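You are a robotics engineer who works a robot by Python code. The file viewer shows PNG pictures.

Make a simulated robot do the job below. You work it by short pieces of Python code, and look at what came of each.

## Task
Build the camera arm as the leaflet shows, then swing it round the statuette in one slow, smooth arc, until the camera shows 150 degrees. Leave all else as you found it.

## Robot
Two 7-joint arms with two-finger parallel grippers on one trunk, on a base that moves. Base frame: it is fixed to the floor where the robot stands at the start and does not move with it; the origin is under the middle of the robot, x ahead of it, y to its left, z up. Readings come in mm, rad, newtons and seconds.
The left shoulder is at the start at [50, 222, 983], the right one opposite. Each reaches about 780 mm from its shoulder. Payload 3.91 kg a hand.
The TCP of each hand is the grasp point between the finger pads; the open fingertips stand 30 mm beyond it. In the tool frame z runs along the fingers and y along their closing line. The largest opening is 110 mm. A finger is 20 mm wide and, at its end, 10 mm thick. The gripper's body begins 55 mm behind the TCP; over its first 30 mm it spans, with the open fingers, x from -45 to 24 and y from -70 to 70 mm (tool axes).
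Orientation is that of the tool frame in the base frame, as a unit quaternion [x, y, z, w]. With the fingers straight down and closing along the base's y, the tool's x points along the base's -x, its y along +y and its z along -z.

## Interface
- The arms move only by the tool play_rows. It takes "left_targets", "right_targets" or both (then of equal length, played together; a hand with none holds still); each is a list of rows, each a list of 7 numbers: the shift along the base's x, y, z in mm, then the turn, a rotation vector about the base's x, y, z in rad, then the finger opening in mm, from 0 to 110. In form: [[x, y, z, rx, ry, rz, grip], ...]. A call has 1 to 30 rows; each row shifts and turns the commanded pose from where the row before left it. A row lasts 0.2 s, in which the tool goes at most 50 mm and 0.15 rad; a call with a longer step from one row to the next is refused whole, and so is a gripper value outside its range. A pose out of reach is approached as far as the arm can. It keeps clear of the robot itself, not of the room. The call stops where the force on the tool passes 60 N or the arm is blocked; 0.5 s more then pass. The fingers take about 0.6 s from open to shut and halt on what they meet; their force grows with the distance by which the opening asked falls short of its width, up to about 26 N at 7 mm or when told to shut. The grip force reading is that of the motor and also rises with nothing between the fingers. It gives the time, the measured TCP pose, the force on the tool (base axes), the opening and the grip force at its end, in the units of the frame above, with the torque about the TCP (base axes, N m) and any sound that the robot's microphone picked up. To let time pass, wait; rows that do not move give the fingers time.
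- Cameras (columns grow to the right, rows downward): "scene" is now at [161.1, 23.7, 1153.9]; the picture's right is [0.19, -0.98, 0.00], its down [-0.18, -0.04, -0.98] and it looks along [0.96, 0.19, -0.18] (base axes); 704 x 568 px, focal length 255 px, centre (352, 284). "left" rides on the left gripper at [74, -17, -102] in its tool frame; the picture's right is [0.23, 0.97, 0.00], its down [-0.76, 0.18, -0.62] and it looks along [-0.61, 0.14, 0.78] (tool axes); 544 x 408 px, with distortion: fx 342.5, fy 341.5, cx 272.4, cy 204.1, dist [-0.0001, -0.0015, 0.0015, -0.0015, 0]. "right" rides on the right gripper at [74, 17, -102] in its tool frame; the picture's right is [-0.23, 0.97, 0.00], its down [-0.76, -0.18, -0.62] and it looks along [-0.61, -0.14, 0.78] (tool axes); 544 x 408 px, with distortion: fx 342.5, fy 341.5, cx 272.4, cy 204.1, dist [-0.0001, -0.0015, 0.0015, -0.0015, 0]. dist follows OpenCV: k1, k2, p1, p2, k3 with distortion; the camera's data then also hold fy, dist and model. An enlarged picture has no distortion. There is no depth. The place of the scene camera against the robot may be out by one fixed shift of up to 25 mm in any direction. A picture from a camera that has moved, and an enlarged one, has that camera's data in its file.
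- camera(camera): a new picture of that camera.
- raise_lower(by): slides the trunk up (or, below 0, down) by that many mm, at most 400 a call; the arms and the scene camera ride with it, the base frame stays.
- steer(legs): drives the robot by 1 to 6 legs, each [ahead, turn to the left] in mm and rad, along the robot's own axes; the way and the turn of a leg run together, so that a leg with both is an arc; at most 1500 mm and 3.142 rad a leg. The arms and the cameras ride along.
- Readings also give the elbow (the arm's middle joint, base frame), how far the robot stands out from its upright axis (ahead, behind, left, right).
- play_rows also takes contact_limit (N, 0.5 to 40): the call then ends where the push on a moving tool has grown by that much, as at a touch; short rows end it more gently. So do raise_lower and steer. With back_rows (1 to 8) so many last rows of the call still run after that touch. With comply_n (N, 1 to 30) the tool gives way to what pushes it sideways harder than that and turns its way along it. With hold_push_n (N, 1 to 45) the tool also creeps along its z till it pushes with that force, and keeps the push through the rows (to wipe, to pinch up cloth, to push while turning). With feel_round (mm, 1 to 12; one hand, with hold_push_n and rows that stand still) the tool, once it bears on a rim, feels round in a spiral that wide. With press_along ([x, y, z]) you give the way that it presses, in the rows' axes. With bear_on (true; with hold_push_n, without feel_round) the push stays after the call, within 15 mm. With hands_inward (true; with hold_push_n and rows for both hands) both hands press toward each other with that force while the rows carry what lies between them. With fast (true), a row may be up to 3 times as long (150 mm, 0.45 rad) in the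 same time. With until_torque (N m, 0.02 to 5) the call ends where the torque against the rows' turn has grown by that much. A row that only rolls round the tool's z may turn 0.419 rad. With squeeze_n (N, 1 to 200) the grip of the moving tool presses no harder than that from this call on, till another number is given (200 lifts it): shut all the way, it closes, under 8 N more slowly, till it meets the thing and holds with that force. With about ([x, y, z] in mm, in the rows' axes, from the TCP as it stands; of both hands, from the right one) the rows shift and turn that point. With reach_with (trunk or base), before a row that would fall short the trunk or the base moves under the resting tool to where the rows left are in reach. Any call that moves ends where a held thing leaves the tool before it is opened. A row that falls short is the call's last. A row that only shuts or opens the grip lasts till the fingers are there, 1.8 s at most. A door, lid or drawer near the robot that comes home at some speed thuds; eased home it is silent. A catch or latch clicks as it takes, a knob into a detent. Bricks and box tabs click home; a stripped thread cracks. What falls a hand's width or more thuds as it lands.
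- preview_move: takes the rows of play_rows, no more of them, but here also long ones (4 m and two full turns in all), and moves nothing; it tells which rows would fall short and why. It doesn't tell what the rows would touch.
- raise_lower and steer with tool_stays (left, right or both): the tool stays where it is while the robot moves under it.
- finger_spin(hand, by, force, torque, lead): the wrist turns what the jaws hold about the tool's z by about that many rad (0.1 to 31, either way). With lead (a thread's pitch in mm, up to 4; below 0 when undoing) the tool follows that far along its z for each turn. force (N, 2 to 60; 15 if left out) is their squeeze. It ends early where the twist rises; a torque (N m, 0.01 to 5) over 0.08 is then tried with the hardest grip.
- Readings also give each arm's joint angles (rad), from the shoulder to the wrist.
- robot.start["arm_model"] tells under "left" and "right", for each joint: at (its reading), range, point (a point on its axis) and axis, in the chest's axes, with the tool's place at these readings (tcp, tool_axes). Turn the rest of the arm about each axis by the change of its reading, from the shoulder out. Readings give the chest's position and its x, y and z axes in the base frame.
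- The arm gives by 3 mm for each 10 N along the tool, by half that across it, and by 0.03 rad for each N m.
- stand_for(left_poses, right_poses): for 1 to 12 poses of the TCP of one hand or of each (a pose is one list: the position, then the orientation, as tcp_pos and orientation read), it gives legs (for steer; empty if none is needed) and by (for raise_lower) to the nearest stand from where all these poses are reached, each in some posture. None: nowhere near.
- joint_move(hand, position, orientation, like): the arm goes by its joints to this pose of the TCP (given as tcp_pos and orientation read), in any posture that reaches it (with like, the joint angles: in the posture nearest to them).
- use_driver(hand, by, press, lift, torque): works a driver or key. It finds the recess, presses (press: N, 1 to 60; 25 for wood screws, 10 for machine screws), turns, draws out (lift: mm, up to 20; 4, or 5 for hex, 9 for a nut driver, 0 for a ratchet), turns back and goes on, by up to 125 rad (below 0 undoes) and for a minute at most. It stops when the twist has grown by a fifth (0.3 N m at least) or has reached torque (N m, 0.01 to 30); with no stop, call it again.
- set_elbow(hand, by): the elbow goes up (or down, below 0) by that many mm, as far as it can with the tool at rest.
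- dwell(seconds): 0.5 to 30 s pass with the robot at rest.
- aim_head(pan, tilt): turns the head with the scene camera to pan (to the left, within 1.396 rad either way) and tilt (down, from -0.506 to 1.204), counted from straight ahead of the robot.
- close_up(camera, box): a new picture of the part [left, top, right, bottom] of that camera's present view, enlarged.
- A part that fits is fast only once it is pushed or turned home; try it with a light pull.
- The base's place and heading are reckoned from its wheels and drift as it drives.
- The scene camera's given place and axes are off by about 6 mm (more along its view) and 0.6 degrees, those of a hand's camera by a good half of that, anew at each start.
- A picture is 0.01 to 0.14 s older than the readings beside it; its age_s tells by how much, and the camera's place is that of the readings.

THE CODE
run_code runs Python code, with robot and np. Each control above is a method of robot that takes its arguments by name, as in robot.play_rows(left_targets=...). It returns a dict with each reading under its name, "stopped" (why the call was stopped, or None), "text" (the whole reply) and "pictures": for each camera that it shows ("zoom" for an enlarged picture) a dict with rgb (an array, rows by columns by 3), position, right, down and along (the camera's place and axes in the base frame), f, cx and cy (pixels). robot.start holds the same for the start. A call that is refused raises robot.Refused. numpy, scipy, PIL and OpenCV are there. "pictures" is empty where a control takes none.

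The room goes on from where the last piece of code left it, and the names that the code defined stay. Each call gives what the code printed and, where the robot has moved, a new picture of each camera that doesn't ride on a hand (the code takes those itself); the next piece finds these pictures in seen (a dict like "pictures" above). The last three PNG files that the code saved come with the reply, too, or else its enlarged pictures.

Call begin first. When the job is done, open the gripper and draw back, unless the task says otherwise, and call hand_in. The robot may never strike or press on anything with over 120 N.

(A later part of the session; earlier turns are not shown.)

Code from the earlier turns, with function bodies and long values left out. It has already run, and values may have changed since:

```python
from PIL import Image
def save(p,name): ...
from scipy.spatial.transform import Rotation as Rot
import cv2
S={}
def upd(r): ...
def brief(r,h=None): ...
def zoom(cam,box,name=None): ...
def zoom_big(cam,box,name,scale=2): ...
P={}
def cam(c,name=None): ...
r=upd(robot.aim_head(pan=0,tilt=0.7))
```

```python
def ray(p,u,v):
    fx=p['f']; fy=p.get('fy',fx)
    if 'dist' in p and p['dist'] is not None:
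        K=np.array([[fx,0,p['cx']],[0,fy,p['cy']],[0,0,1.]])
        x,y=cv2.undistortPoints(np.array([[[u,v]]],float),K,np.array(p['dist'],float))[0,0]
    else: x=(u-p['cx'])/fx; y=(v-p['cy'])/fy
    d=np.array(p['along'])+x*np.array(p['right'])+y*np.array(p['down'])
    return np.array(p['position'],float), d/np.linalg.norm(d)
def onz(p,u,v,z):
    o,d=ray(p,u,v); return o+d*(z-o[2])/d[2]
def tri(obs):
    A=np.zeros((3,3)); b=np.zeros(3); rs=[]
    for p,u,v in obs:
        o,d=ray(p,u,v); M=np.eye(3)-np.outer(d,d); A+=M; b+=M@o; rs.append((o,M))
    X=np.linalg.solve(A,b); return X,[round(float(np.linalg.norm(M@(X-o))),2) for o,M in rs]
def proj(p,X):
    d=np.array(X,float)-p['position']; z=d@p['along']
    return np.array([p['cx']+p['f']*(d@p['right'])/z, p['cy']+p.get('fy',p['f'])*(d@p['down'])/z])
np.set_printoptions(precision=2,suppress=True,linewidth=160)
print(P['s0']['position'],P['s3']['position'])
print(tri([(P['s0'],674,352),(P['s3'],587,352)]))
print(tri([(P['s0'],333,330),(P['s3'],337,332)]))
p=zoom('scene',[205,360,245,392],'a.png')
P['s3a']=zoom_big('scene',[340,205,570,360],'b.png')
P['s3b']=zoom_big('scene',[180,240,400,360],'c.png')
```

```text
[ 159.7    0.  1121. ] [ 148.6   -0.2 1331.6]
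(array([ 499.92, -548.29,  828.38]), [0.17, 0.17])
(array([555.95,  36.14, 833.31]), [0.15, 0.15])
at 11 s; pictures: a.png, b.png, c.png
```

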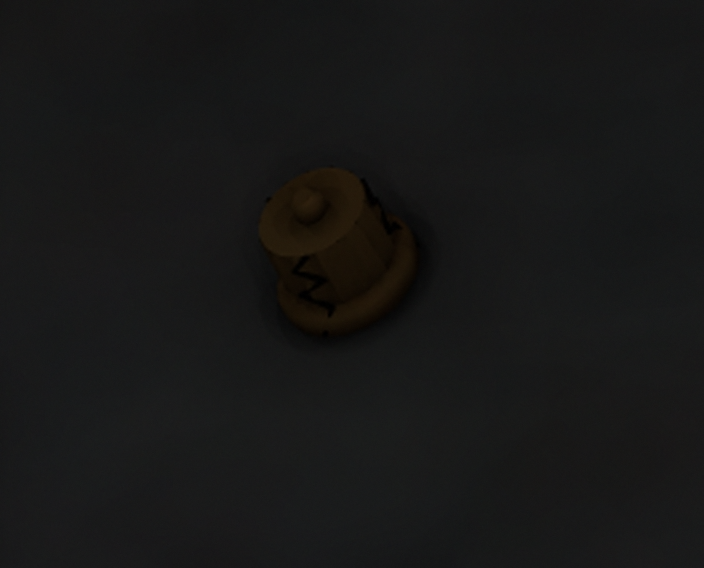

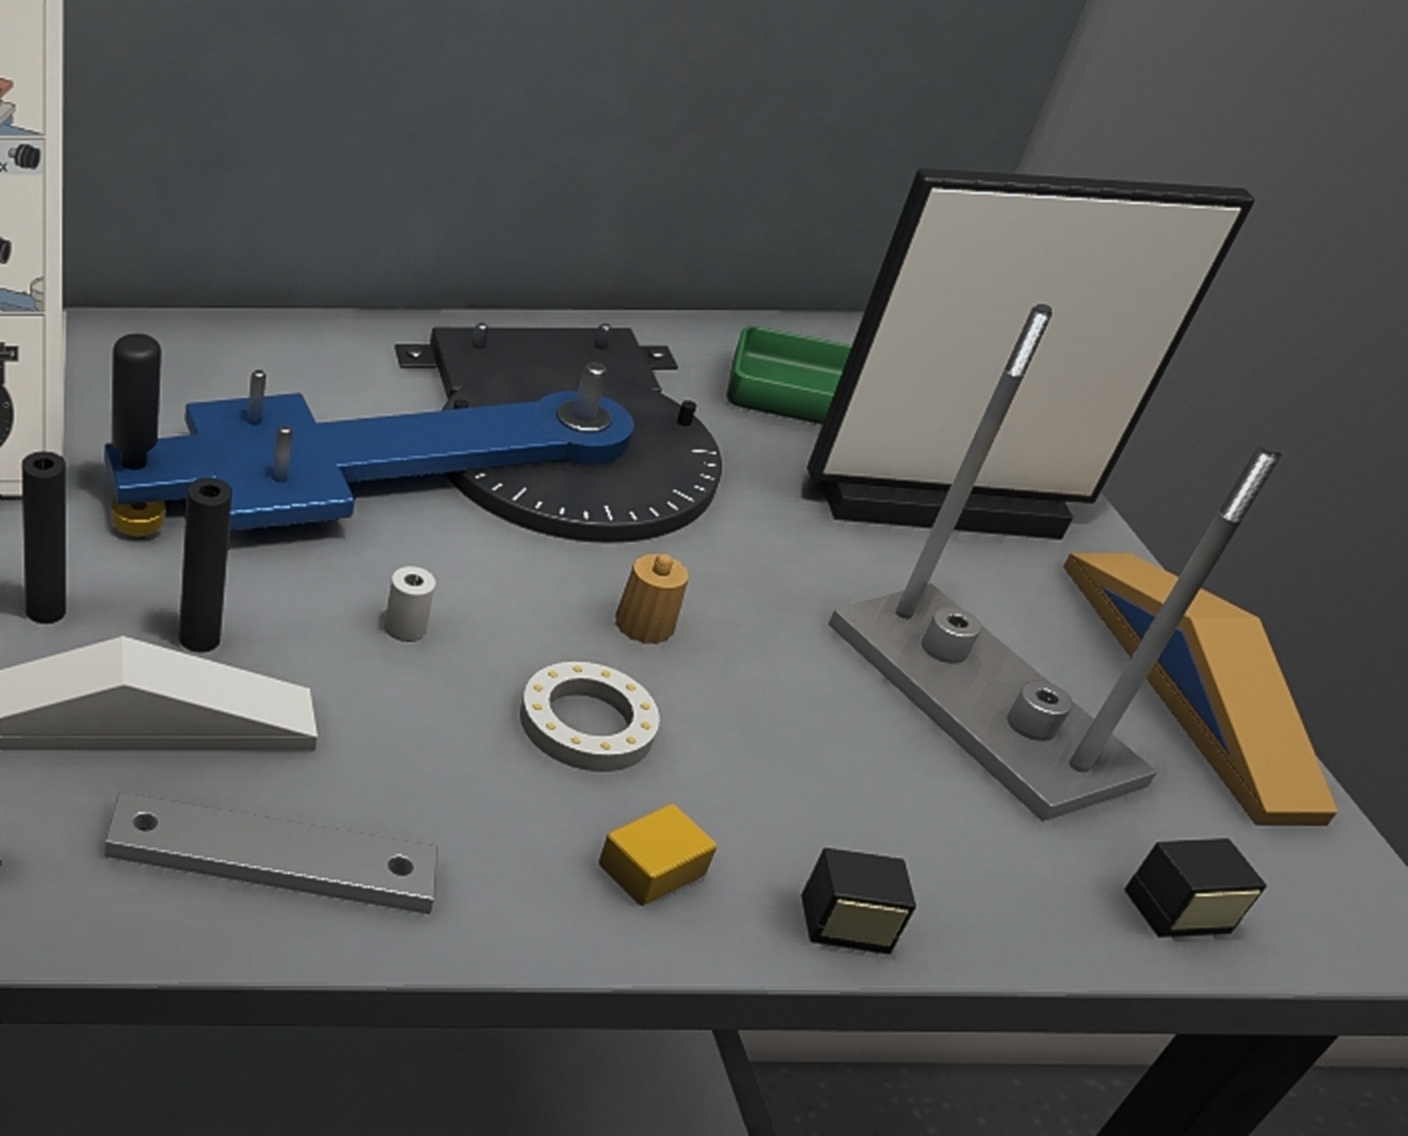

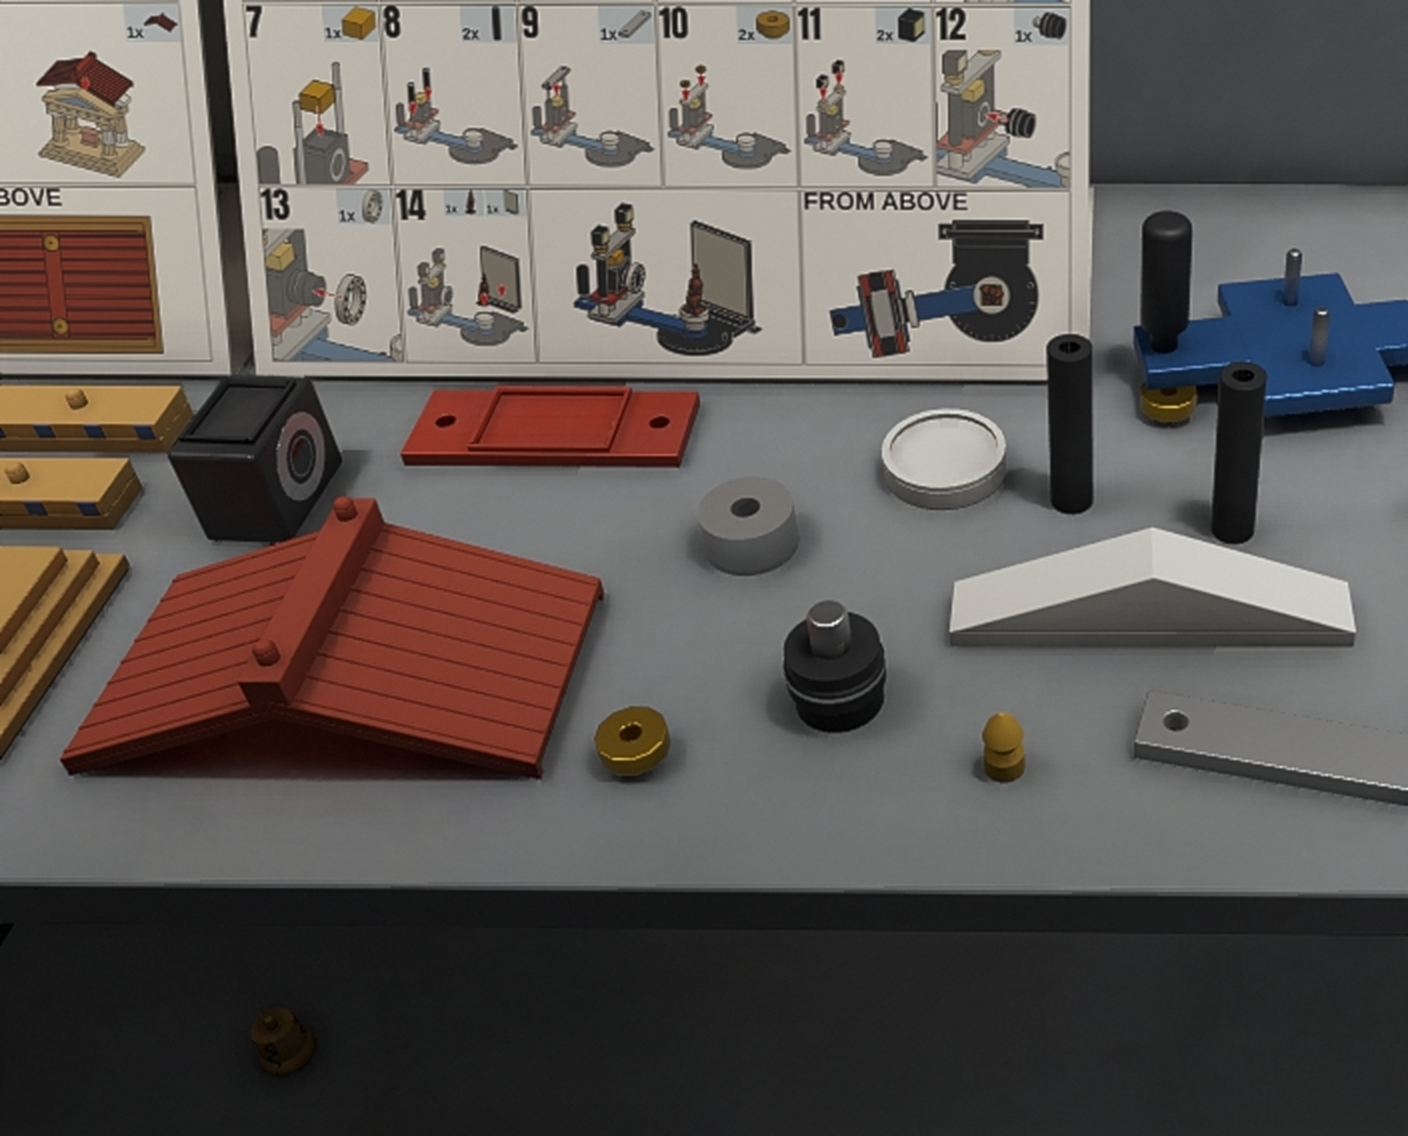

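```python
ZT=830
def oz(p,u,v,h=0,s=2): return onz(p,(u+0.5)/s-0.5,(v+0.5)/s-0.5,ZT+h)
a=P['s3a'];b=P['s3b']
for n,p,u,v,h in [('pivot',a,583,416,26),('handle',a,135,462,26),('pin1',a,255,420,26),('pin2',a,282,478,26),('nut2',a,138,528,0),('tube1',a,46,610,0),('tube2',a,200,638,0),('spacer1',a,406,627,0),('column',a,645,628,0),('ring',a,590,706,10),('yellow',a,658,840,18),('lamp1',a,862,872,28),('lamp2',a,1205,864,28),('barL',a,145,821,8),('barR',a,400,865,8),('rod1',a,905,612,8),('rod2',a,1081,764,8),('scrL',a,835,515,0),('scrR',a,1062,537,0),('bp1',a,480,345,12),('bp2',a,603,346,12),('back',a,600,310,0),('ped1',a,315,748,0),('ped apex',a,122,640,35),
 ('redL',b,445,421,8),('redR',b,660,422,8),('dish',b,943,448,12),('grey',b,745,507,22),('lens',b,838,705,0),('nut1',b,632,733,14),('finial',b,1004,768,0),('cam',b,245,410,55),('roof',b,540,775,0),('leafR',b,1090,380,0),('front',b,700,888,0),('statue',P['s1z'],780,460,5),('spacer2',P['s1z'],915,428,0),('finial2',P['s1z'],884,492,0),('corner',P['s1z'],72,632,0)]:
    print(n,oz(p,u,v,h))
```

```text
pivot [ 849.33 -276.65  856.  ]
handle [807.41 -33.16 856.  ]
pin1 [845.83 -99.02 856.  ]
pin2 [ 793.29 -108.1   856.  ]
nut2 [785.   -34.66 830.  ]
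tube1 [720.5   12.36 830.  ]
tube2 [700.09 -61.46 830.  ]
spacer1 [ 707.78 -161.19  830.  ]
column [ 706.85 -276.1   830.  ]
ring [ 643.72 -231.37  840.  ]
yellow [ 559.51 -235.49  848.  ]
lamp1 [ 534.91 -304.64  858.  ]
lamp2 [ 538.6  -439.02  858.  ]
barL [578.59 -30.49 838.  ]
barR [ 555.14 -132.51  838.  ]
rod1 [ 709.19 -399.55  838.  ]
rod2 [ 610.03 -434.74  838.  ]
scrL [ 795.36 -400.86  830.  ]
scrR [ 776.65 -510.99  830.  ]
bp1 [ 944.65 -242.48  842.  ]
bp2 [ 943.4  -315.13  842.  ]
back [1005.52 -332.12  830.  ]
ped1 [ 627.73 -107.73  830.  ]
ped apex [660.35 -22.49 865.  ]
redL [770.1  317.92 838.  ]
redR [769.13 213.17 838.  ]
dish [744.12  73.57 842.  ]
grey [690.88 156.95 852.  ]
lens [594.05 106.17 830.  ]
nut1 [567.34 181.58 844.  ]
finial [561.27  37.16 830.  ]
cam [718.93 378.79 885.  ]
roof [558.11 218.04 830.  ]
leafR [813.2    4.35 830.  ]
front [505.61 145.84 830.  ]
statue [709.2  746.36 835.  ]
spacer2 [757.22 727.85 830.  ]
finial2 [717.94 706.64 830.  ]
corner [514.08 871.38 830.  ]
at 11 s; pictures: none, as the robot has not moved
```

```python
print('shelf corner',tri([(P['s0'],517,474),(P['s3'],475,413)]))
print('shelf corner L',tri([(P['s0'],86,469),(P['s3'],150,410)]))
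print('leg foot',tri([(P['s0'],512,548),(P['s3'],466,455)]))
r=upd(robot.play_rows(right_targets=[[-12,0,0,0,0,0,110]]*10,left_targets=[[-10,0,0,0,0,0,110]]*10)); brief(r); print(r['stands out'])
r=upd(robot.aim_head(pan=0,tilt=1.2))
```

```text
shelf corner (array([ 594.35, -490.12,  285.44]), [1.31, 1.31])
shelf corner L (array([624.85, 835.86, 251.13]), [2.75, 2.75])
leg foot (array([ 536.81, -524.76,  -22.26]), [0.57, 0.57])
stopped=None t=12.5
 left: pos=[256.9, 369.2, 1243.8] q=[0.0, 1.0, 0.0, 0.001] F=[0.2, -0.2, 0.4] T=[-0.02, 0.02, 0.0] gap=110.3 gf=0.1
 right: pos=[279.2, -337.2, 1270.4] q=[0.001, 1.0, 0.0, 0.001] F=[-0.3, 0.1, 0.4] T=[-0.02, -0.01, 0.01] gap=110.1 gf=0.2
[327.0, 293.0, 555.0, 569.0]
at 14 s; pictures: scene
```

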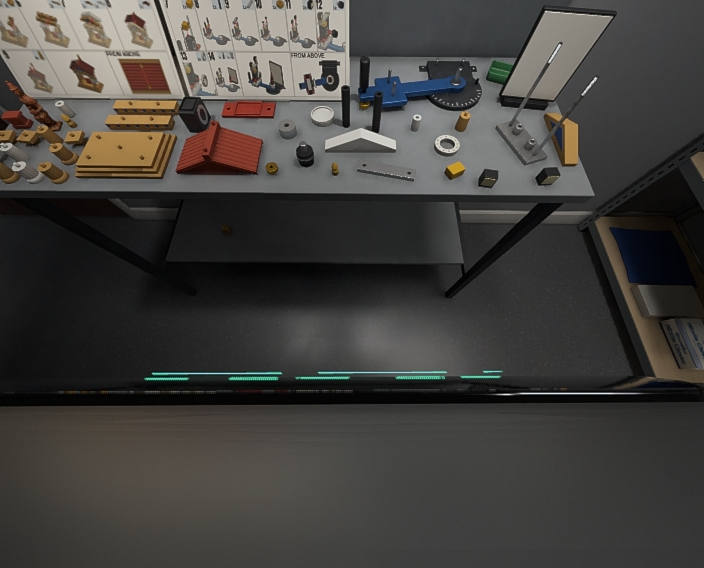

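```python
print(S['text'])
AM=robot.start['arm_model']
def fk(h,q,full=False):
    m=AM[h]; R=np.eye(3); t=np.zeros(3); pts=[]; axs=[]
    for i in range(7):
        p=np.array(m['point'][i]); a=np.array(m['axis'][i]); a=a/np.linalg.norm(a)
        pts.append(R@p+t); axs.append(R@a)
        Ri=Rot.from_rotvec(a*(q[i]-m['at'][i])).as_matrix()
        t=R@(p-Ri@p)+t; R=R@Ri
    T=R@np.array(m['tcp'])+t; Rt=R@np.array(m['tool_axes']).T
    return (T,Rt,np.array(pts),np.array(axs)) if full else (T,Rt)
for h in('left','right'):
    T,Rt=fk(h,S[h+'_joint angles']); print(h,T+S['chest position'],S[h+'_tcp_pos'],Rot.from_matrix(Rt).as_quat())
r=robot.preview_move(right_targets=[[100,100,0,0,0,-3.1,110]]); print(r['text'])
```

```text
clock: 13.8
left_tcp_pos: [257.1, 369.2, 1243.6]
left_orientation: [0.0, 1.0, 0.0, 0.0]
left_wrist_force: [0.8, -1.0, -0.8]
left_torque: [0.01, -0.01, 0.01]
left_finger_gap: 110.3
left_grip_force: 0.0
left_joint angles: [0.473, 2.075, 0.037, 2.086, 2.246, -1.782, 0.475]
left_elbow: [2.3, 481.4, 1359.2]
right_tcp_pos: [279.4, -337.2, 1270.3]
right_orientation: [0.001, 1.0, 0.0, 0.0]
right_wrist_force: [0.4, 0.2, 0.2]
right_torque: [-0.03, -0.04, 0.01]
right_finger_gap: 110.1
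right_grip_force: 0.1
right_joint angles: [2.948, 1.258, -2.239, 2.007, -0.941, 2.012, -2.382]
right_elbow: [84.3, -502.0, 1325.9]
trunk travel left (down, up): [-465.0, 17.0]
robot x, y, heading: [0.8, -0.4, -0.002]
stands out: [327.0, 293.0, 556.0, 569.0]
chest position: [-0.4, -0.5, 1223.4]
chest axes: [[1.0, 0.0, 0.0], [0.0, 1.0, 0.0], [0.0, 0.0, 1.0]]
head pan, tilt: [-0.002, 1.199]
left [ 257.    368.67 1243.69] [257.1, 369.2, 1243.6] [-0.  1.  0.  0.]
right [ 279.15 -337.37 1269.62] [279.4, -337.2, 1270.3] [0. 1. 0. 0.]
every row is in reach
at 14 s; pictures: scene
```

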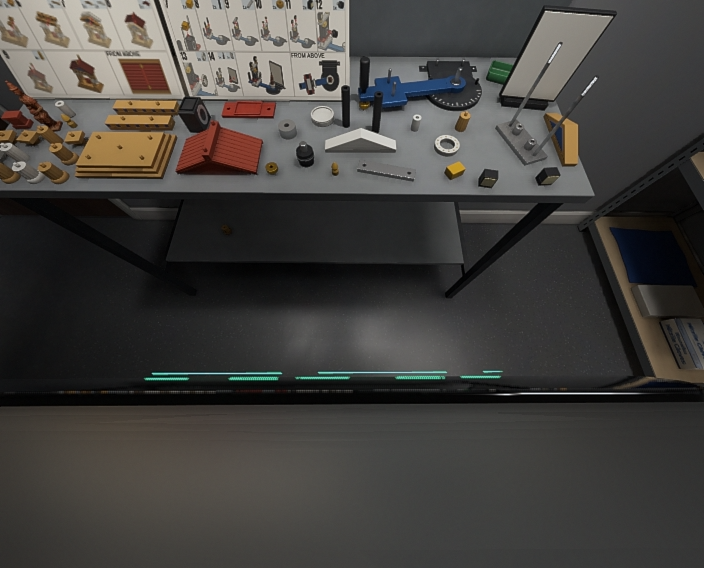

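```python
G={'left':110,'right':110}
def pose(h): return np.array(S[h+'_tcp_pos'],float), Rot.from_quat(S[h+'_orientation'])
def TR(yaw=0,tilt=0,roll=0):
    "tool: fingers down, camera side (tool x) toward heading yaw (deg); tilt>0 points the fingers toward that heading (camera on top)"
    return Rot.from_euler('z',yaw,degrees=True)*Rot.from_euler('y',-tilt,degrees=True)*Rot.from_euler('x',180,degrees=True)*Rot.from_euler('z',roll,degrees=True)
def mkrows(d,rv,g,v=30,w=0.12,nmin=1):
    n=int(max(nmin,np.ceil(np.linalg.norm(d)/v),np.ceil(np.linalg.norm(rv)/w)))
    return [[*(np.array(d)/n).tolist(),*(np.array(rv)/n).tolist(),g]]*n
def play(h,rows,**kw):
    r=None
    for i in range(0,len(rows),30):
        r=upd(robot.play_rows(**{h+'_targets':rows[i:i+30]},**kw))
        if r['stopped']: print('STOP',h,r['stopped']); break
    for l in r['text'].split('\n'):
        if any(w in l for w in('sound','heard','short','click','thud')): print('  >>',l)
    return r
def rel(h,d,rv=(0,0,0),g=None,v=30,w=0.12,**kw):
    if g is not None: G[h]=g
    return play(h,mkrows(d,rv,G[h],v,w),**kw)
def st(h):
    p,R=pose(h); print(f"{h}: p={p} F={S[h+'_wrist_force']} T={S[h+'_torque']} gap={S[h+'_finger_gap']} gf={S[h+'_grip_force']} t={S['clock']}")
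r=rel('right',[100,100,0],[0,0,-3.1],v=20); print(r['text'])
p=cam('right','a.png')
```

```text
clock: 19.3
left_tcp_pos: [257.3, 369.1, 1243.6]
left_orientation: [0.0, 1.0, 0.0, 0.0]
left_wrist_force: [0.6, 0.7, 0.2]
left_torque: [0.0, 0.06, -0.01]
left_finger_gap: 110.3
left_grip_force: 0.0
left_joint angles: [0.471, 2.077, 0.04, 2.082, 2.25, -1.784, 0.473]
left_elbow: [-0.1, 479.0, 1359.4]
right_tcp_pos: [376.8, -239.6, 1269.4]
right_orientation: [1.0, 0.019, -0.002, 0.002]
right_wrist_force: [-0.3, 0.9, -0.2]
right_torque: [0.02, -0.02, 0.02]
right_finger_gap: 110.1
right_grip_force: 0.1
right_joint angles: [2.608, 0.822, -2.124, 1.759, -0.885, 1.731, 0.757]
right_elbow: [168.7, -425.5, 1401.7]
right joints allow a turn about the tool's z of: [2.443, -3.84]
trunk travel left (down, up): [-465.0, 17.0]
robot x, y, heading: [0.8, -0.4, -0.002]
stands out: [478.0, 293.0, 555.0, 502.0]
chest position: [-0.6, -0.7, 1222.4]
chest axes: [[1.0, 0.0, -0.0002], [0.0, 1.0, 0.0001], [0.0002, -0.0001, 1.0]]
head pan, tilt: [-0.002, 1.199]
at 19 s; pictures: scene, a.png
```

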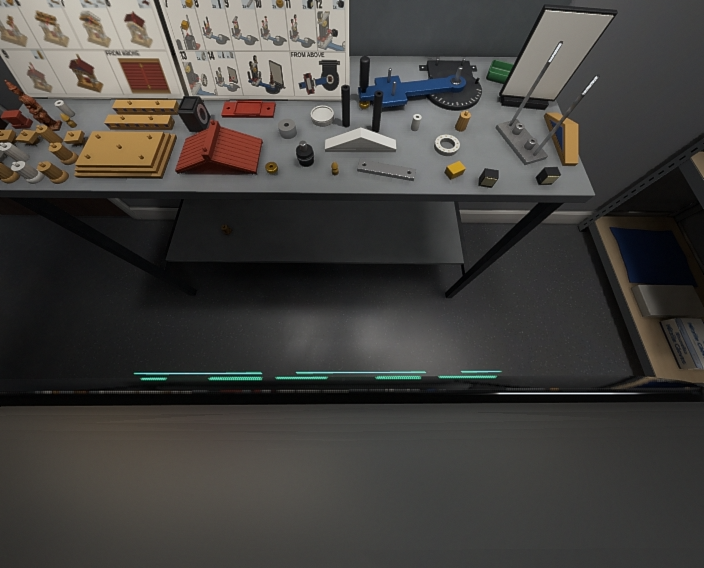

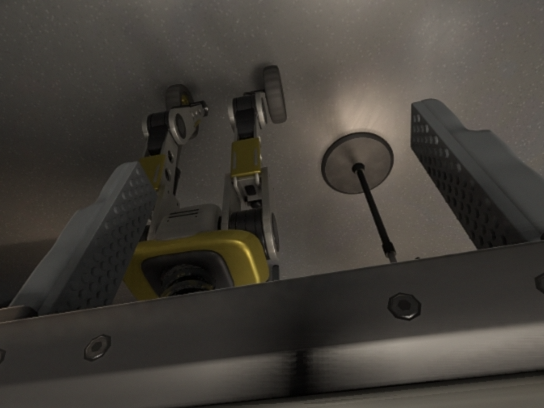

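```python
print('stand base',onz(p,357,162,15),'wheelR',onz(p,274,93,80),'wheelL',onz(p,180,100,80))
def goto(h,pos=None,R=None,g=None,v=30,w=0.12,fix=0,tol=0.4,check=True,**kw):
    if g is not None: G[h]=g
    p0,R0=pose(h)
    pos=p0 if pos is None else np.array(pos,float); R=R0 if R is None else R
    d=pos-p0; rv=(R*R0.inv()).as_rotvec()
    if check and (np.linalg.norm(d)>15 or np.linalg.norm(rv)>0.1):
        t=robot.preview_move(**{h+'_targets':[[*d.tolist(),*rv.tolist(),G[h]]]})['text']
        if 'every row is in reach' not in t: raise RuntimeError('preview: '+t)
    r=play(h,mkrows(d,rv,G[h],v,w),**kw)
    for i in range(fix):
        if r['stopped']: break
        p0,R0=pose(h); d=pos-p0; rv=(R*R0.inv()).as_rotvec()
        if np.linalg.norm(d)<tol and np.linalg.norm(rv)<0.004: break
        r=play(h,mkrows(d,rv,G[h],v,w),**kw)
    p0,R0=pose(h); e=pos-p0; er=np.degrees((R*R0.inv()).as_rotvec())
    if np.linalg.norm(e)>3 or np.linalg.norm(er)>1: print('  goto err',h,e,er)
    return r
goto('right',[400,-330,1080],TR(-45,-15)); A=cam('right','a.png')
goto('right',[300,-420,1050],TR(-70,-15)); B=cam('right','b.png')
print(S['stands out'])
```

```text
stand base [-445.86 -487.77   15.  ] wheelR [ -28.38 -175.12   80.  ] wheelL [ 13.82 187.72  80.  ]
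  goto err right [-4.2 -4.8 -0.4] [0.02 0.25 0.07]
[379.0, 293.0, 556.0, 576.0]
at 23 s; pictures: scene, a.png, b.png
```

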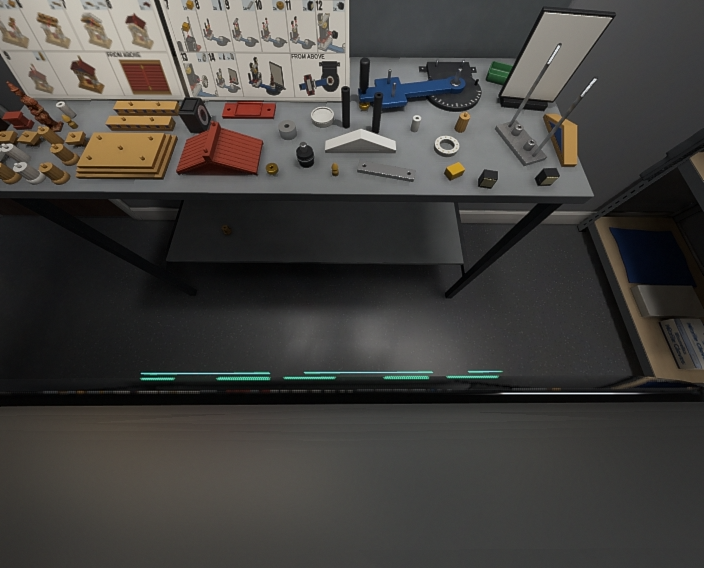

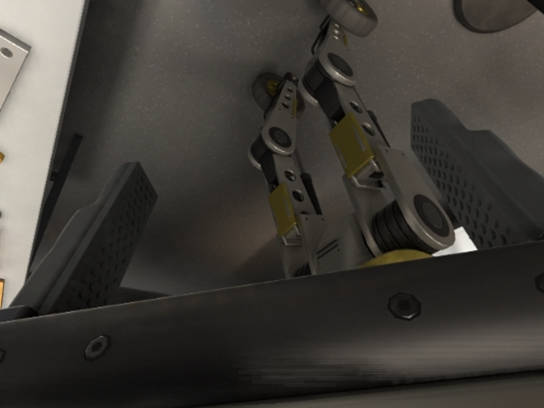

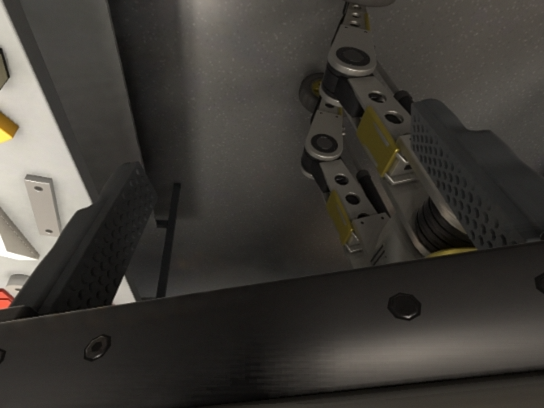

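```python
print('kneeR',tri([(A,340,66),(B,352,58)]),'kneeL',tri([(A,280,137),(B,324,143)]),'hipR',tri([(A,432,212),(p,272,235)]))
goto('right',[320,-480,1020],TR(-68,-45)); C=cam('right','a.png')
Image.fromarray(C['rgb'][::-1,::-1]).resize((1088,816)).save('a.png')
for z in (700,800,900,1000,1100):
    print(z,[proj(C,[x,-100,z]).round() for x in (0,100,200,300)])
```

```text
kneeR (array([  79.09, -166.86,  491.58]), [0.03, 0.03]) kneeL (array([ 76.9 ,  70.56, 485.11]), [0.52, 0.52]) hipR (array([ -66.38, -156.92,  823.55]), [0.94, 0.94])
700 [array([369.,  35.]), array([317.,  36.]), array([260.,  37.]), array([198.,  38.])]
800 [array([380.,  88.]), array([327.,  91.]), array([270.,  94.]), array([207.,  97.])]
900 [array([392., 143.]), array([338., 148.]), array([280., 154.]), array([216., 160.])]
1000 [array([404., 200.]), array([350., 207.]), array([291., 216.]), array([226., 225.])]
1100 [array([417., 259.]), array([362., 270.]), array([302., 281.]), array([236., 294.])]
at 24 s; pictures: scene, a.png
```

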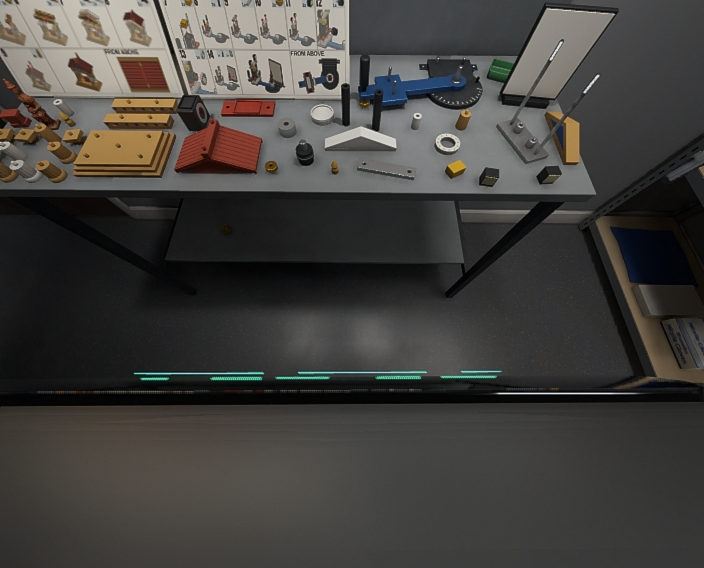

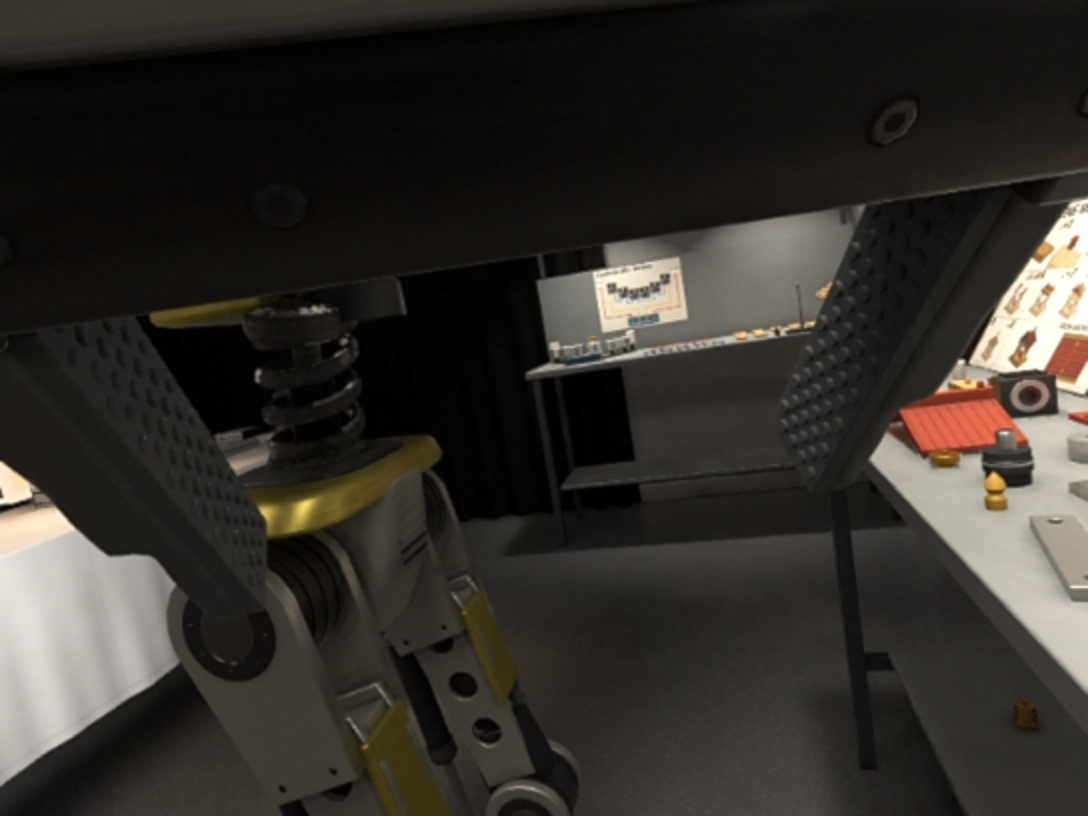

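```python
from scipy.optimize import least_squares
def chest():
    return np.array(S['chest position'],float), np.array(S['chest axes'],float).T
def ik(h,pos,R,q0,cp=None,cR=None,wmid=0.02):
    if cp is None: cp,cR=chest()
    if cR is None: cR=np.eye(3)
    pl=cR.T@(np.array(pos)-cp); Rl=cR.T@R.as_matrix()
    rg=np.array(AM[h]['range']); mid=rg.mean(1); half=(rg[:,1]-rg[:,0])/2
    def f(q):
        T,Rt=fk(h,q)
        return np.r_[(T-pl)/10,Rot.from_matrix(Rt@Rl.T).as_rotvec()*30,wmid*((q-mid)/half)**3*5]
    s=least_squares(f,np.clip(q0,rg[:,0]+.02,rg[:,1]-.02),bounds=(rg[:,0]+.01,rg[:,1]-.01),max_nfev=60)
    T,Rt,pts,_=fk(h,s.x,True)
    return s.x,np.linalg.norm(s.fun[:6]),cR@pts[3]+cp,np.min(half-abs(s.x-mid))
def iks(h,pos,R,cp=None,cR=None,n=12,show=True):
    rg=np.array(AM[h]['range']); out=[]; rs=np.random.RandomState(0)
    for i in range(n):
        q,e,el,m=ik(h,pos,R,rs.uniform(rg[:,0],rg[:,1]),cp,cR)
        if e<0.05 and not any(np.abs(q-o[0]).max()<0.3 for o in out): out.append((q,el,m))
    out.sort(key=lambda o:-o[2])
    if show:
        for o in out: print('  ',h,o[0],'elbow',o[1].round(),'margin %.2f'%o[2])
    return out
for h,s in(('left',1),('right',-1)):
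    print(h); iks(h,[400,s*250,1100],TR(0,20))
print(S['right_joint angles'],S['left_joint angles'])
```

```text
left
   left [ 1.8   1.18 -1.6   2.23 -1.69  1.49  1.06] elbow [ 178.  491. 1248.] margin 0.28
   left [-0.55  2.17  0.62  2.23 -1.5   1.06  1.07] elbow [ 157.  462. 1362.] margin 0.28
   left [ 1.78  1.18 -1.58  2.24  1.45 -1.5  -2.08] elbow [ 179.  491. 1246.] margin 0.28
   left [-0.57  2.16  0.64  2.24  1.64 -1.08 -2.07] elbow [ 158.  464. 1357.] margin 0.28
right
   right [ 1.8   1.19 -1.59  2.23 -1.69  1.49  1.05] elbow [ 177. -490. 1248.] margin 0.28
   right [ 1.49  1.17 -1.25  2.23 -1.75  1.61  1.04] elbow [ 184. -488. 1215.] margin 0.28
   right [ 1.78  1.19 -1.58  2.23  1.45 -1.5  -2.09] elbow [ 177. -490. 1246.] margin 0.28
   right [-0.55  2.17  0.61  2.23 -1.5   1.06  1.06] elbow [ 156. -461. 1361.] margin 0.28
   right [-0.57  2.15  0.64  2.23  1.64 -1.08 -2.08] elbow [ 157. -463. 1357.] margin 0.28
[1.955, 1.429, -2.269, 1.208, -0.787, 1.794, 0.904] [0.466, 2.082, 0.049, 2.075, 2.255, -1.787, 0.469]
at 24 s; pictures: none, as the robot has not moved
```

```python
def jmove(h,pos,R,like=None):
    kw={} if like is None else {'like':[float(x) for x in like]}
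    r=upd(robot.joint_move(hand=h,position=[float(x) for x in pos],orientation=R.as_quat().tolist(),**kw))
    if r['stopped']: print('STOP',r['stopped'])
    print(h,r[h+'_tcp_pos'],r[h+'_joint angles'],r[h+'_elbow']); return r
QH=[1.8,1.18,-1.6,2.23,-1.69,1.49,1.06]
goto('right',[380,-400,1100],TR(-30,0))
jmove('right',[400,-280,1130],TR(0,25),QH)
jmove('left',[400,280,1130],TR(0,25),QH)
r=upd(robot.aim_head(pan=0,tilt=0.85)); print(S['stands out'],S['chest position'])
```

```text
right [398.9, -279.5, 1130.6] [1.864, 1.295, -1.564, 2.257, -1.688, 1.496, 0.965] [147.3, -501.1, 1249.2]
left [399.9, 280.3, 1128.4] [1.63, 1.304, -1.353, 2.262, -1.737, 1.517, 0.955] [145.2, 505.1, 1241.1]
[443.0, 293.0, 567.0, 566.0] [-0.1, -0.2, 1230.5]
at 35 s; pictures: scene
```

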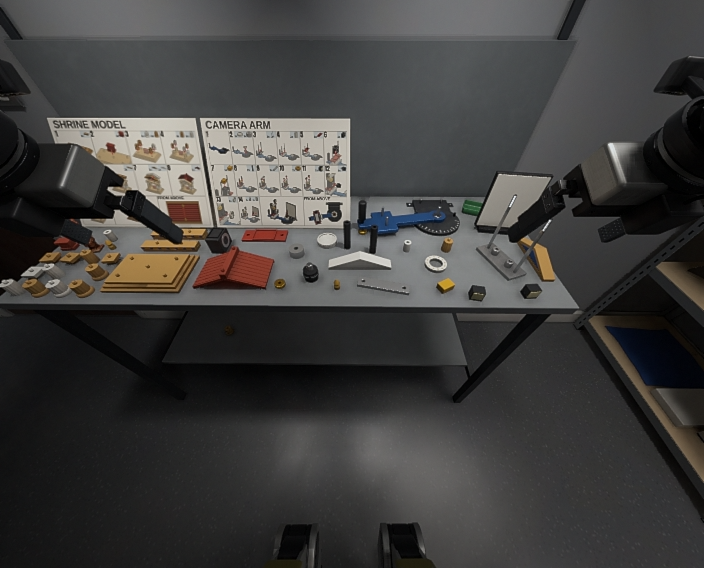

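```python
print('leaflet top',tri([(P['s0'],351,171),(P['s3'],351,172)]),'screen top',tri([(P['s0'],571,209),(P['s3'],544,221)]),'rod top',tri([(P['s0'],596,233),(P['s3'],547,264)]))
r=upd(robot.steer(legs=[[230,0]])); print(r['stopped'],r['robot x, y, heading'],r['chest position'])
r=upd(robot.steer(legs=[[100,0]],contact_limit=10)); print(r['stopped'],r['robot x, y, heading'],r['chest position'])
r=upd(robot.aim_head(pan=0,tilt=0.95)); print(r['text'])
```

```text
leaflet top (array([ 953.27,    2.16, 1095.82]), [0.79, 0.79]) screen top (array([ 784.45, -521.35, 1018.4 ]), [0.6, 0.6]) rod top (array([ 599.77, -425.94, 1007.99]), [0.59, 0.59])
None [226.3, -1.2, 0.0] [224.4, 0.5, 1232.2]
stopped in leg 1: the robot was blocked (the scanner: something stands in the base's way); the commanded pose is now the measured one [301.5, 3.3, -0.005] [302.8, -0.6, 1230.1]
clock: 42.3
left_tcp_pos: [704.0, 279.6, 1130.0]
left_orientation: [0.977, 0.0, 0.215, -0.002]
left_wrist_force: [0.1, 1.0, -0.3]
left_torque: [-0.01, -0.01, 0.0]
left_finger_gap: 110.3
left_grip_force: 0.1
left_joint angles: [1.63, 1.299, -1.354, 2.264, -1.742, 1.525, 0.956]
left_elbow: [452.0, 502.4, 1243.0]
right_tcp_pos: [702.2, -279.4, 1130.6]
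right_orientation: [0.976, -0.001, 0.217, 0.002]
right_wrist_force: [0.5, -0.5, -0.3]
right_torque: [-0.01, 0.02, 0.01]
right_finger_gap: 110.1
right_grip_force: 0.1
right_joint angles: [1.763, 1.306, -1.499, 2.265, -1.726, 1.489, 0.969]
right_elbow: [451.7, -504.4, 1250.6]
trunk travel left (down, up): [-473.0, 9.0]
robot x, y, heading: [301.5, 3.3, -0.005]
stands out: [443.0, 293.0, 567.0, 566.0]
chest position: [302.8, -0.6, 1230.1]
chest axes: [[1.0, 0.0007, 0.0], [-0.0007, 1.0, 0.0], [0.0, 0.0, 1.0]]
head pan, tilt: [-0.002, 0.948]
stops so far: 1
at 42 s; pictures: scene
```

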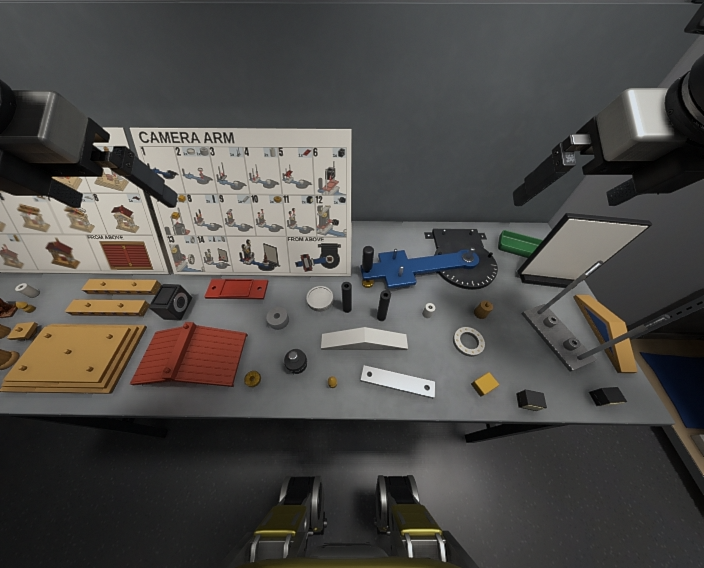

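```python
goto('right',[680,-280,1200],TR(0,25)); goto('left',[620,400,1200],TR(0,25))
r=upd(robot.raise_lower(by=-80)); print(r['chest position'],r['robot x, y, heading'])
CAMT={'left':np.array([74,-17,-102.]),'right':np.array([74,17,-102.])}
def lookpose(h,X,d,R,ang=27):
    dt=np.array([-np.sin(np.radians(ang)),(0.14 if h=='left' else -0.14),np.cos(np.radians(ang))]); dt/=np.linalg.norm(dt)
    return np.array(X,float)-R.apply(dt*d)-R.apply(CAMT[h])
CAL=[]
def grab(h):
    ps=[zoom(h,b) for b in([0,0,272,204],[272,0,544,204],[136,60,408,264])]
    CAL.append((h,ps,pose(h)))
X0=[835,130,870]
for yaw,tilt,roll,d in [(20,45,0,330),(50,50,0,330),(20,65,0,340),(-10,45,0,330),(20,25,0,330),(30,50,35,330),(10,50,-35,330),(70,35,0,330),(35,45,0,420)]:
    R=TR(yaw,tilt,roll); p=lookpose('right',X0,d,R)
    try: goto('right',p,R)
    except RuntimeError as e: print(yaw,tilt,roll,e); continue
    robot.dwell(seconds=0.5); grab('right'); print(p.round(),S['right_joint angles'])
save(CAL[0][1][2],'a.png')
```

```text
[303.1, -0.6, 1141.3] [301.5, 3.3, -0.005]
  goto err right [ 0.04 -4.09  2.27] [ 0.05 -0.09  0.06]
[ 769.   75. 1056.] [1.73, 0.185, -1.58, 1.834, -2.183, 1.363, 1.391]
[ 795.   37. 1049.] [1.663, 0.524, -1.588, 1.878, -1.984, 0.827, 0.675]
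  goto err right [ 3.19  0.4  -0.74] [-0.54 -0.04  0.28]
[ 708.   52. 1025.] [1.522, 0.251, -1.676, 2.25, -2.813, 1.623, 1.672]
[ 750.  116. 1056.] [1.763, -0.18, -1.576, 1.524, -2.136, 1.765, 1.803]
  goto err right [-3.66  1.59  1.  ] [-0.44 -0.45 -0.05]
[ 833.   99. 1073.] [1.714, -0.042, -1.41, 1.157, -1.82, 1.48, 0.855]
[ 767.   14. 1026.] [1.456, 0.487, -1.428, 2.091, -2.398, 1.292, 1.749]
  goto err right [ 3.46 -0.21  1.81] [ 0.06 -0.14  0.43]
[ 738.  132. 1051.] [1.789, -0.094, -1.648, 1.742, -2.239, 1.545, 1.11]
[ 846.   75. 1068.] [1.614, 0.19, -1.367, 1.223, -1.48, 1.185, -0.199]
  goto err right [-2.52 -2.14 -0.86] [-0.1   0.36 -0.01]
[ 770.   34. 1141.] [1.826, 0.408, -1.407, 1.871, -1.89, 1.257, 0.944]
at 67 s; pictures: scene, a.png
```

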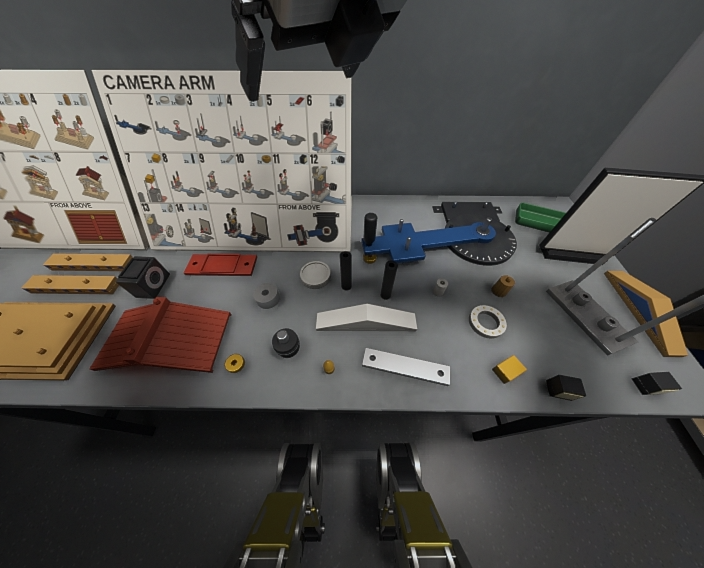

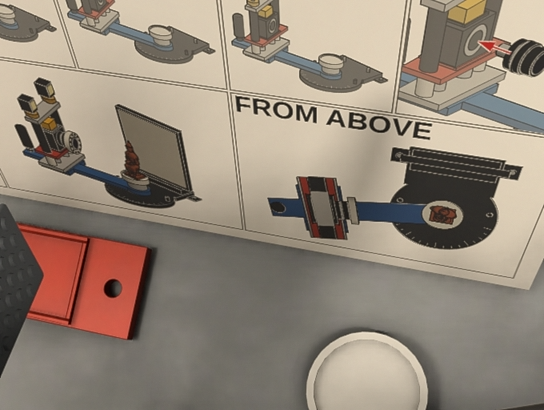

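```python
goto('right',[680,-280,1130],TR(0,25))
X0=[835,180,870]
for yaw,tilt,roll,d in [(-20,45,0,400),(-50,50,0,330),(-20,65,0,340),(10,45,0,330),(-20,30,0,330),(-30,50,-35,330),(-10,50,35,330),(-65,42,0,330),(20,60,0,330)]:
    R=TR(yaw,tilt,roll); p=lookpose('left',X0,d,R)
    try: goto('left',p,R)
    except RuntimeError as e: print(yaw,tilt,roll,e); continue
    a=pose('left')[0]; upd(robot.dwell(seconds=0.5)); grab('left'); print(p.round(1),a,pose('left')[0],S['left_joint angles'])
goto('left',[600,480,1130],TR(20,25))
HEAD=[]
for pan,tilt in [(0,0.95),(0.4,0.95),(0.4,0.6),(0,0.6),(-0.4,0.7),(0.8,0.8),(0.2,1.15)]:
    upd(robot.aim_head(pan=pan,tilt=tilt)); upd(robot.dwell(seconds=0.5)); f=cam('scene')
    c=proj(f,[860,170,920]); b=np.array([c[0]-110,c[1]-89,c[0]+110,c[1]+89]); b[[0,2]]-=min(0,b[0])+max(0,b[2]-704); b[[1,3]]-=min(0,b[1])+max(0,b[3]-568)
    HEAD.append((zoom('scene',[int(x) for x in b]),pan,tilt))
upd(robot.aim_head(pan=0,tilt=0.95));
```

```text
goto err right [1.1 2.8 0.1] [-0.   -0.18 -0.  ]
  goto err left [-2.27  3.44  2.1 ] [ 0.14 -0.28  0.01]
[ 751.7  251.2 1122.3] [ 754.   247.8 1120.2] [ 753.8  247.6 1120. ] [1.667, 1.292, -1.246, 2.182, -1.724, 1.232, 0.595]
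  goto err left [ 2.7  -3.51 -0.72] [0.12 0.53 0.09]
[ 794.6  272.9 1048.6] [ 791.9  276.4 1049.3] [ 791.8  276.4 1049.5] [1.396, 1.347, -1.279, 1.857, -1.211, 0.887, -0.48]
[ 708.   258.3 1025.2] [ 708.   258.5 1027.6] [ 708.2  257.4 1027.2] [1.271, 1.667, -1.45, 2.51, -2.621, 0.562, 1.065]
10 45 0 preview: left hand would fall short: row 1 (row 1: joint 4 at its end (1 is at the shoulder); short by 78.0 mm and 0.611 rad; another posture of the arm reaches the last pose; with reach_with the robot looks for a place from which the rows are in reach)
  goto err left [-1.33 -2.15  2.13] [-0.05 -0.59 -0.2 ]
[ 816.5  217.3 1071. ] [ 817.8  219.5 1068.9] [ 817.6  219.3 1069.1] [1.578, 0.958, -1.316, 1.841, -1.759, 1.375, 0.539]
[ 767.3  295.5 1025.6] [ 767.6  294.9 1027.6] [ 767.2  295.2 1027.7] [1.285, 1.494, -1.271, 2.115, -1.695, 0.724, 0.756]
  goto err left [-4.54 -0.19 -2.29] [ 0.06 -0.11  0.19]
[ 738.   177.7 1050.9] [ 742.5  177.9 1053.2] [ 742.5  177.7 1053. ] [1.443, 1.072, -1.33, 2.402, -2.313, 1.34, 0.581]
  goto err left [ 2.52 -1.1   1.96] [0.12 0.21 0.18]
[ 830.9  256.8 1060.4] [ 828.4  257.9 1058.4] [ 827.9  257.6 1058.6] [1.429, 1.066, -1.185, 1.531, -1.185, 1.251, -0.709]
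  goto err left [-0.46 -1.1   3.1 ] [-0.   -0.21  0.03]
[ 706.1  163.7 1029. ] [ 706.6  164.8 1025.9] [ 705.   164.7 1025.2] [1.637, 0.66, -1.742, 2.473, -2.553, 2.0, 2.002]
Traceback (most recent call last):
  File "code19", line 9, in <module>
    goto('left',[600,480,1130],TR(20,25))
    ~~~~^^^^^^^^^^^^^^^^^^^^^^^^^^^^^^^^^
  File "code13", line 10, in goto
    if 'every row is in reach' not in t: raise RuntimeError('preview: '+t)
                                         ^^^^^^^^^^^^^^^^^^^^^^^^^^^^^^^^^
RuntimeError: preview: left hand would fall short: row 1 (row 1: joint 4 at its end (1 is at the shoulder); short by 332.0 mm and 0.576 rad; another posture of the arm reaches the last pose; with reach_with the robot looks for a place from which the rows are in reach)
at 89 s; pictures: scene, 167_zoom.png, 168_zoom.png, 169_zoom.png
```

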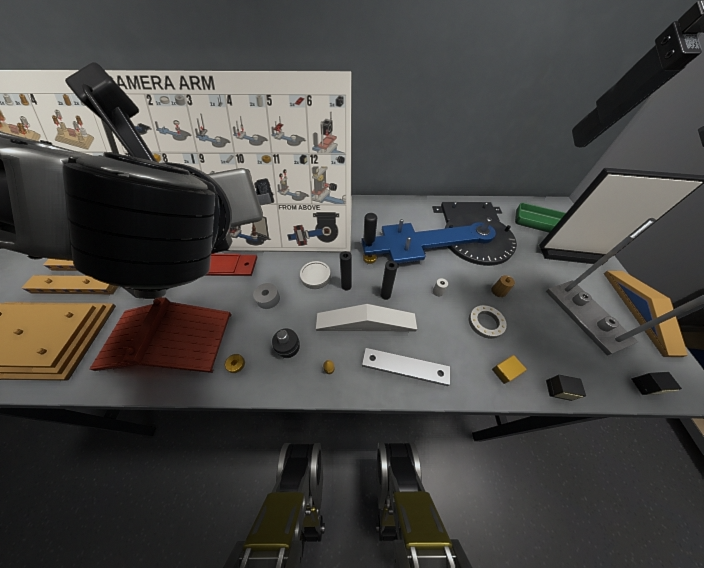

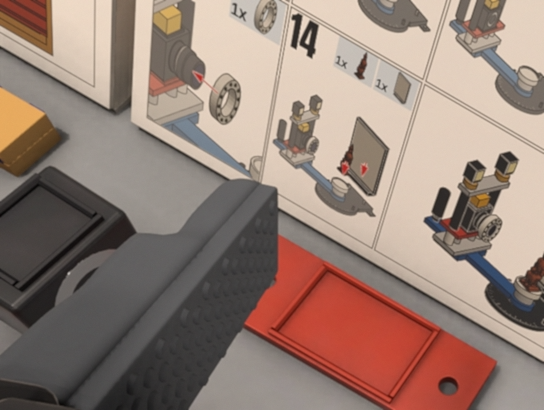

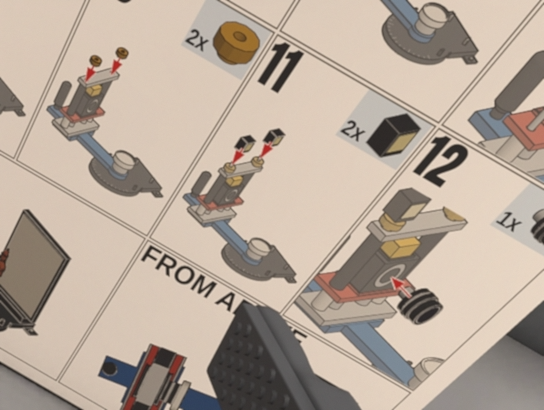

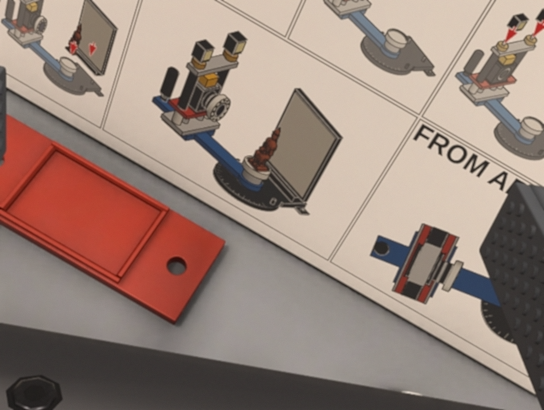

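```python
def blank(): Image.new('RGB',(8,8)).save('n.png')
goto('left',[790,230,1080],TR(-10,35))
goto('left',[760,450,1150],TR(0,20))
goto('left',[680,520,1150],TR(10,15)); print(S['left_joint angles'])
HEAD=[]
for pan,tilt in [(0,0.95),(0.4,0.95),(0.4,0.6),(0,0.6),(-0.4,0.7),(0.8,0.8),(0.2,1.15)]:
    upd(robot.aim_head(pan=pan,tilt=tilt)); upd(robot.dwell(seconds=0.5)); f=cam('scene')
    c=proj(f,[860,170,920]); b=np.array([c[0]-110,c[1]-89,c[0]+110,c[1]+89]); b[[0,2]]-=min(0,b[0])+max(0,b[2]-704); b[[1,3]]-=min(0,b[1])+max(0,b[3]-568)
    HEAD.append((zoom('scene',[int(x) for x in b]),pan,tilt))
upd(robot.aim_head(pan=0,tilt=0.95)); blank()
print(len(CAL),{k:v for k,v in CAL[0][1][0].items() if k!='rgb'},{k:v for k,v in CAL[0][1][2].items() if k!='rgb'})
```

```text
goto err left [-2.8  3.5 -3. ] [ 0.43 -0.24  0.  ]
[2.054, 1.464, -1.44, 1.543, -1.599, 1.93, 0.237]
17 {'position': array([ 757.4,   54.5, 1177.2]), 'right': array([ 0.18, -0.97, -0.16]), 'down': array([-0.98, -0.17, -0.1 ]), 'along': array([ 0.07,  0.18, -0.98]), 'f': 683.2, 'cx': 543.7, 'cy': 409.7, 'age_s': 0.053} {'position': array([ 757.4,   54.5, 1177.2]), 'right': array([ 0.18, -0.97, -0.16]), 'down': array([-0.98, -0.17, -0.1 ]), 'along': array([ 0.07,  0.18, -0.98]), 'f': 683.8, 'cx': 272.1, 'cy': 289.6, 'age_s': 0.053}
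at 108 s; pictures: scene, n.png
```

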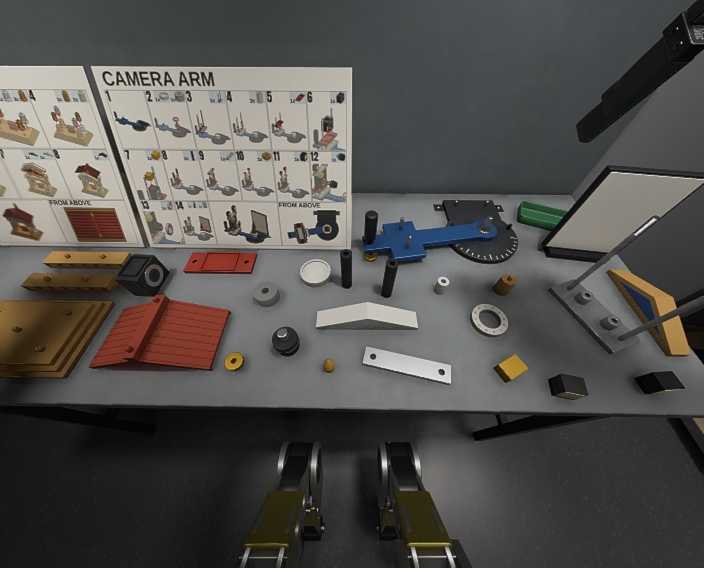

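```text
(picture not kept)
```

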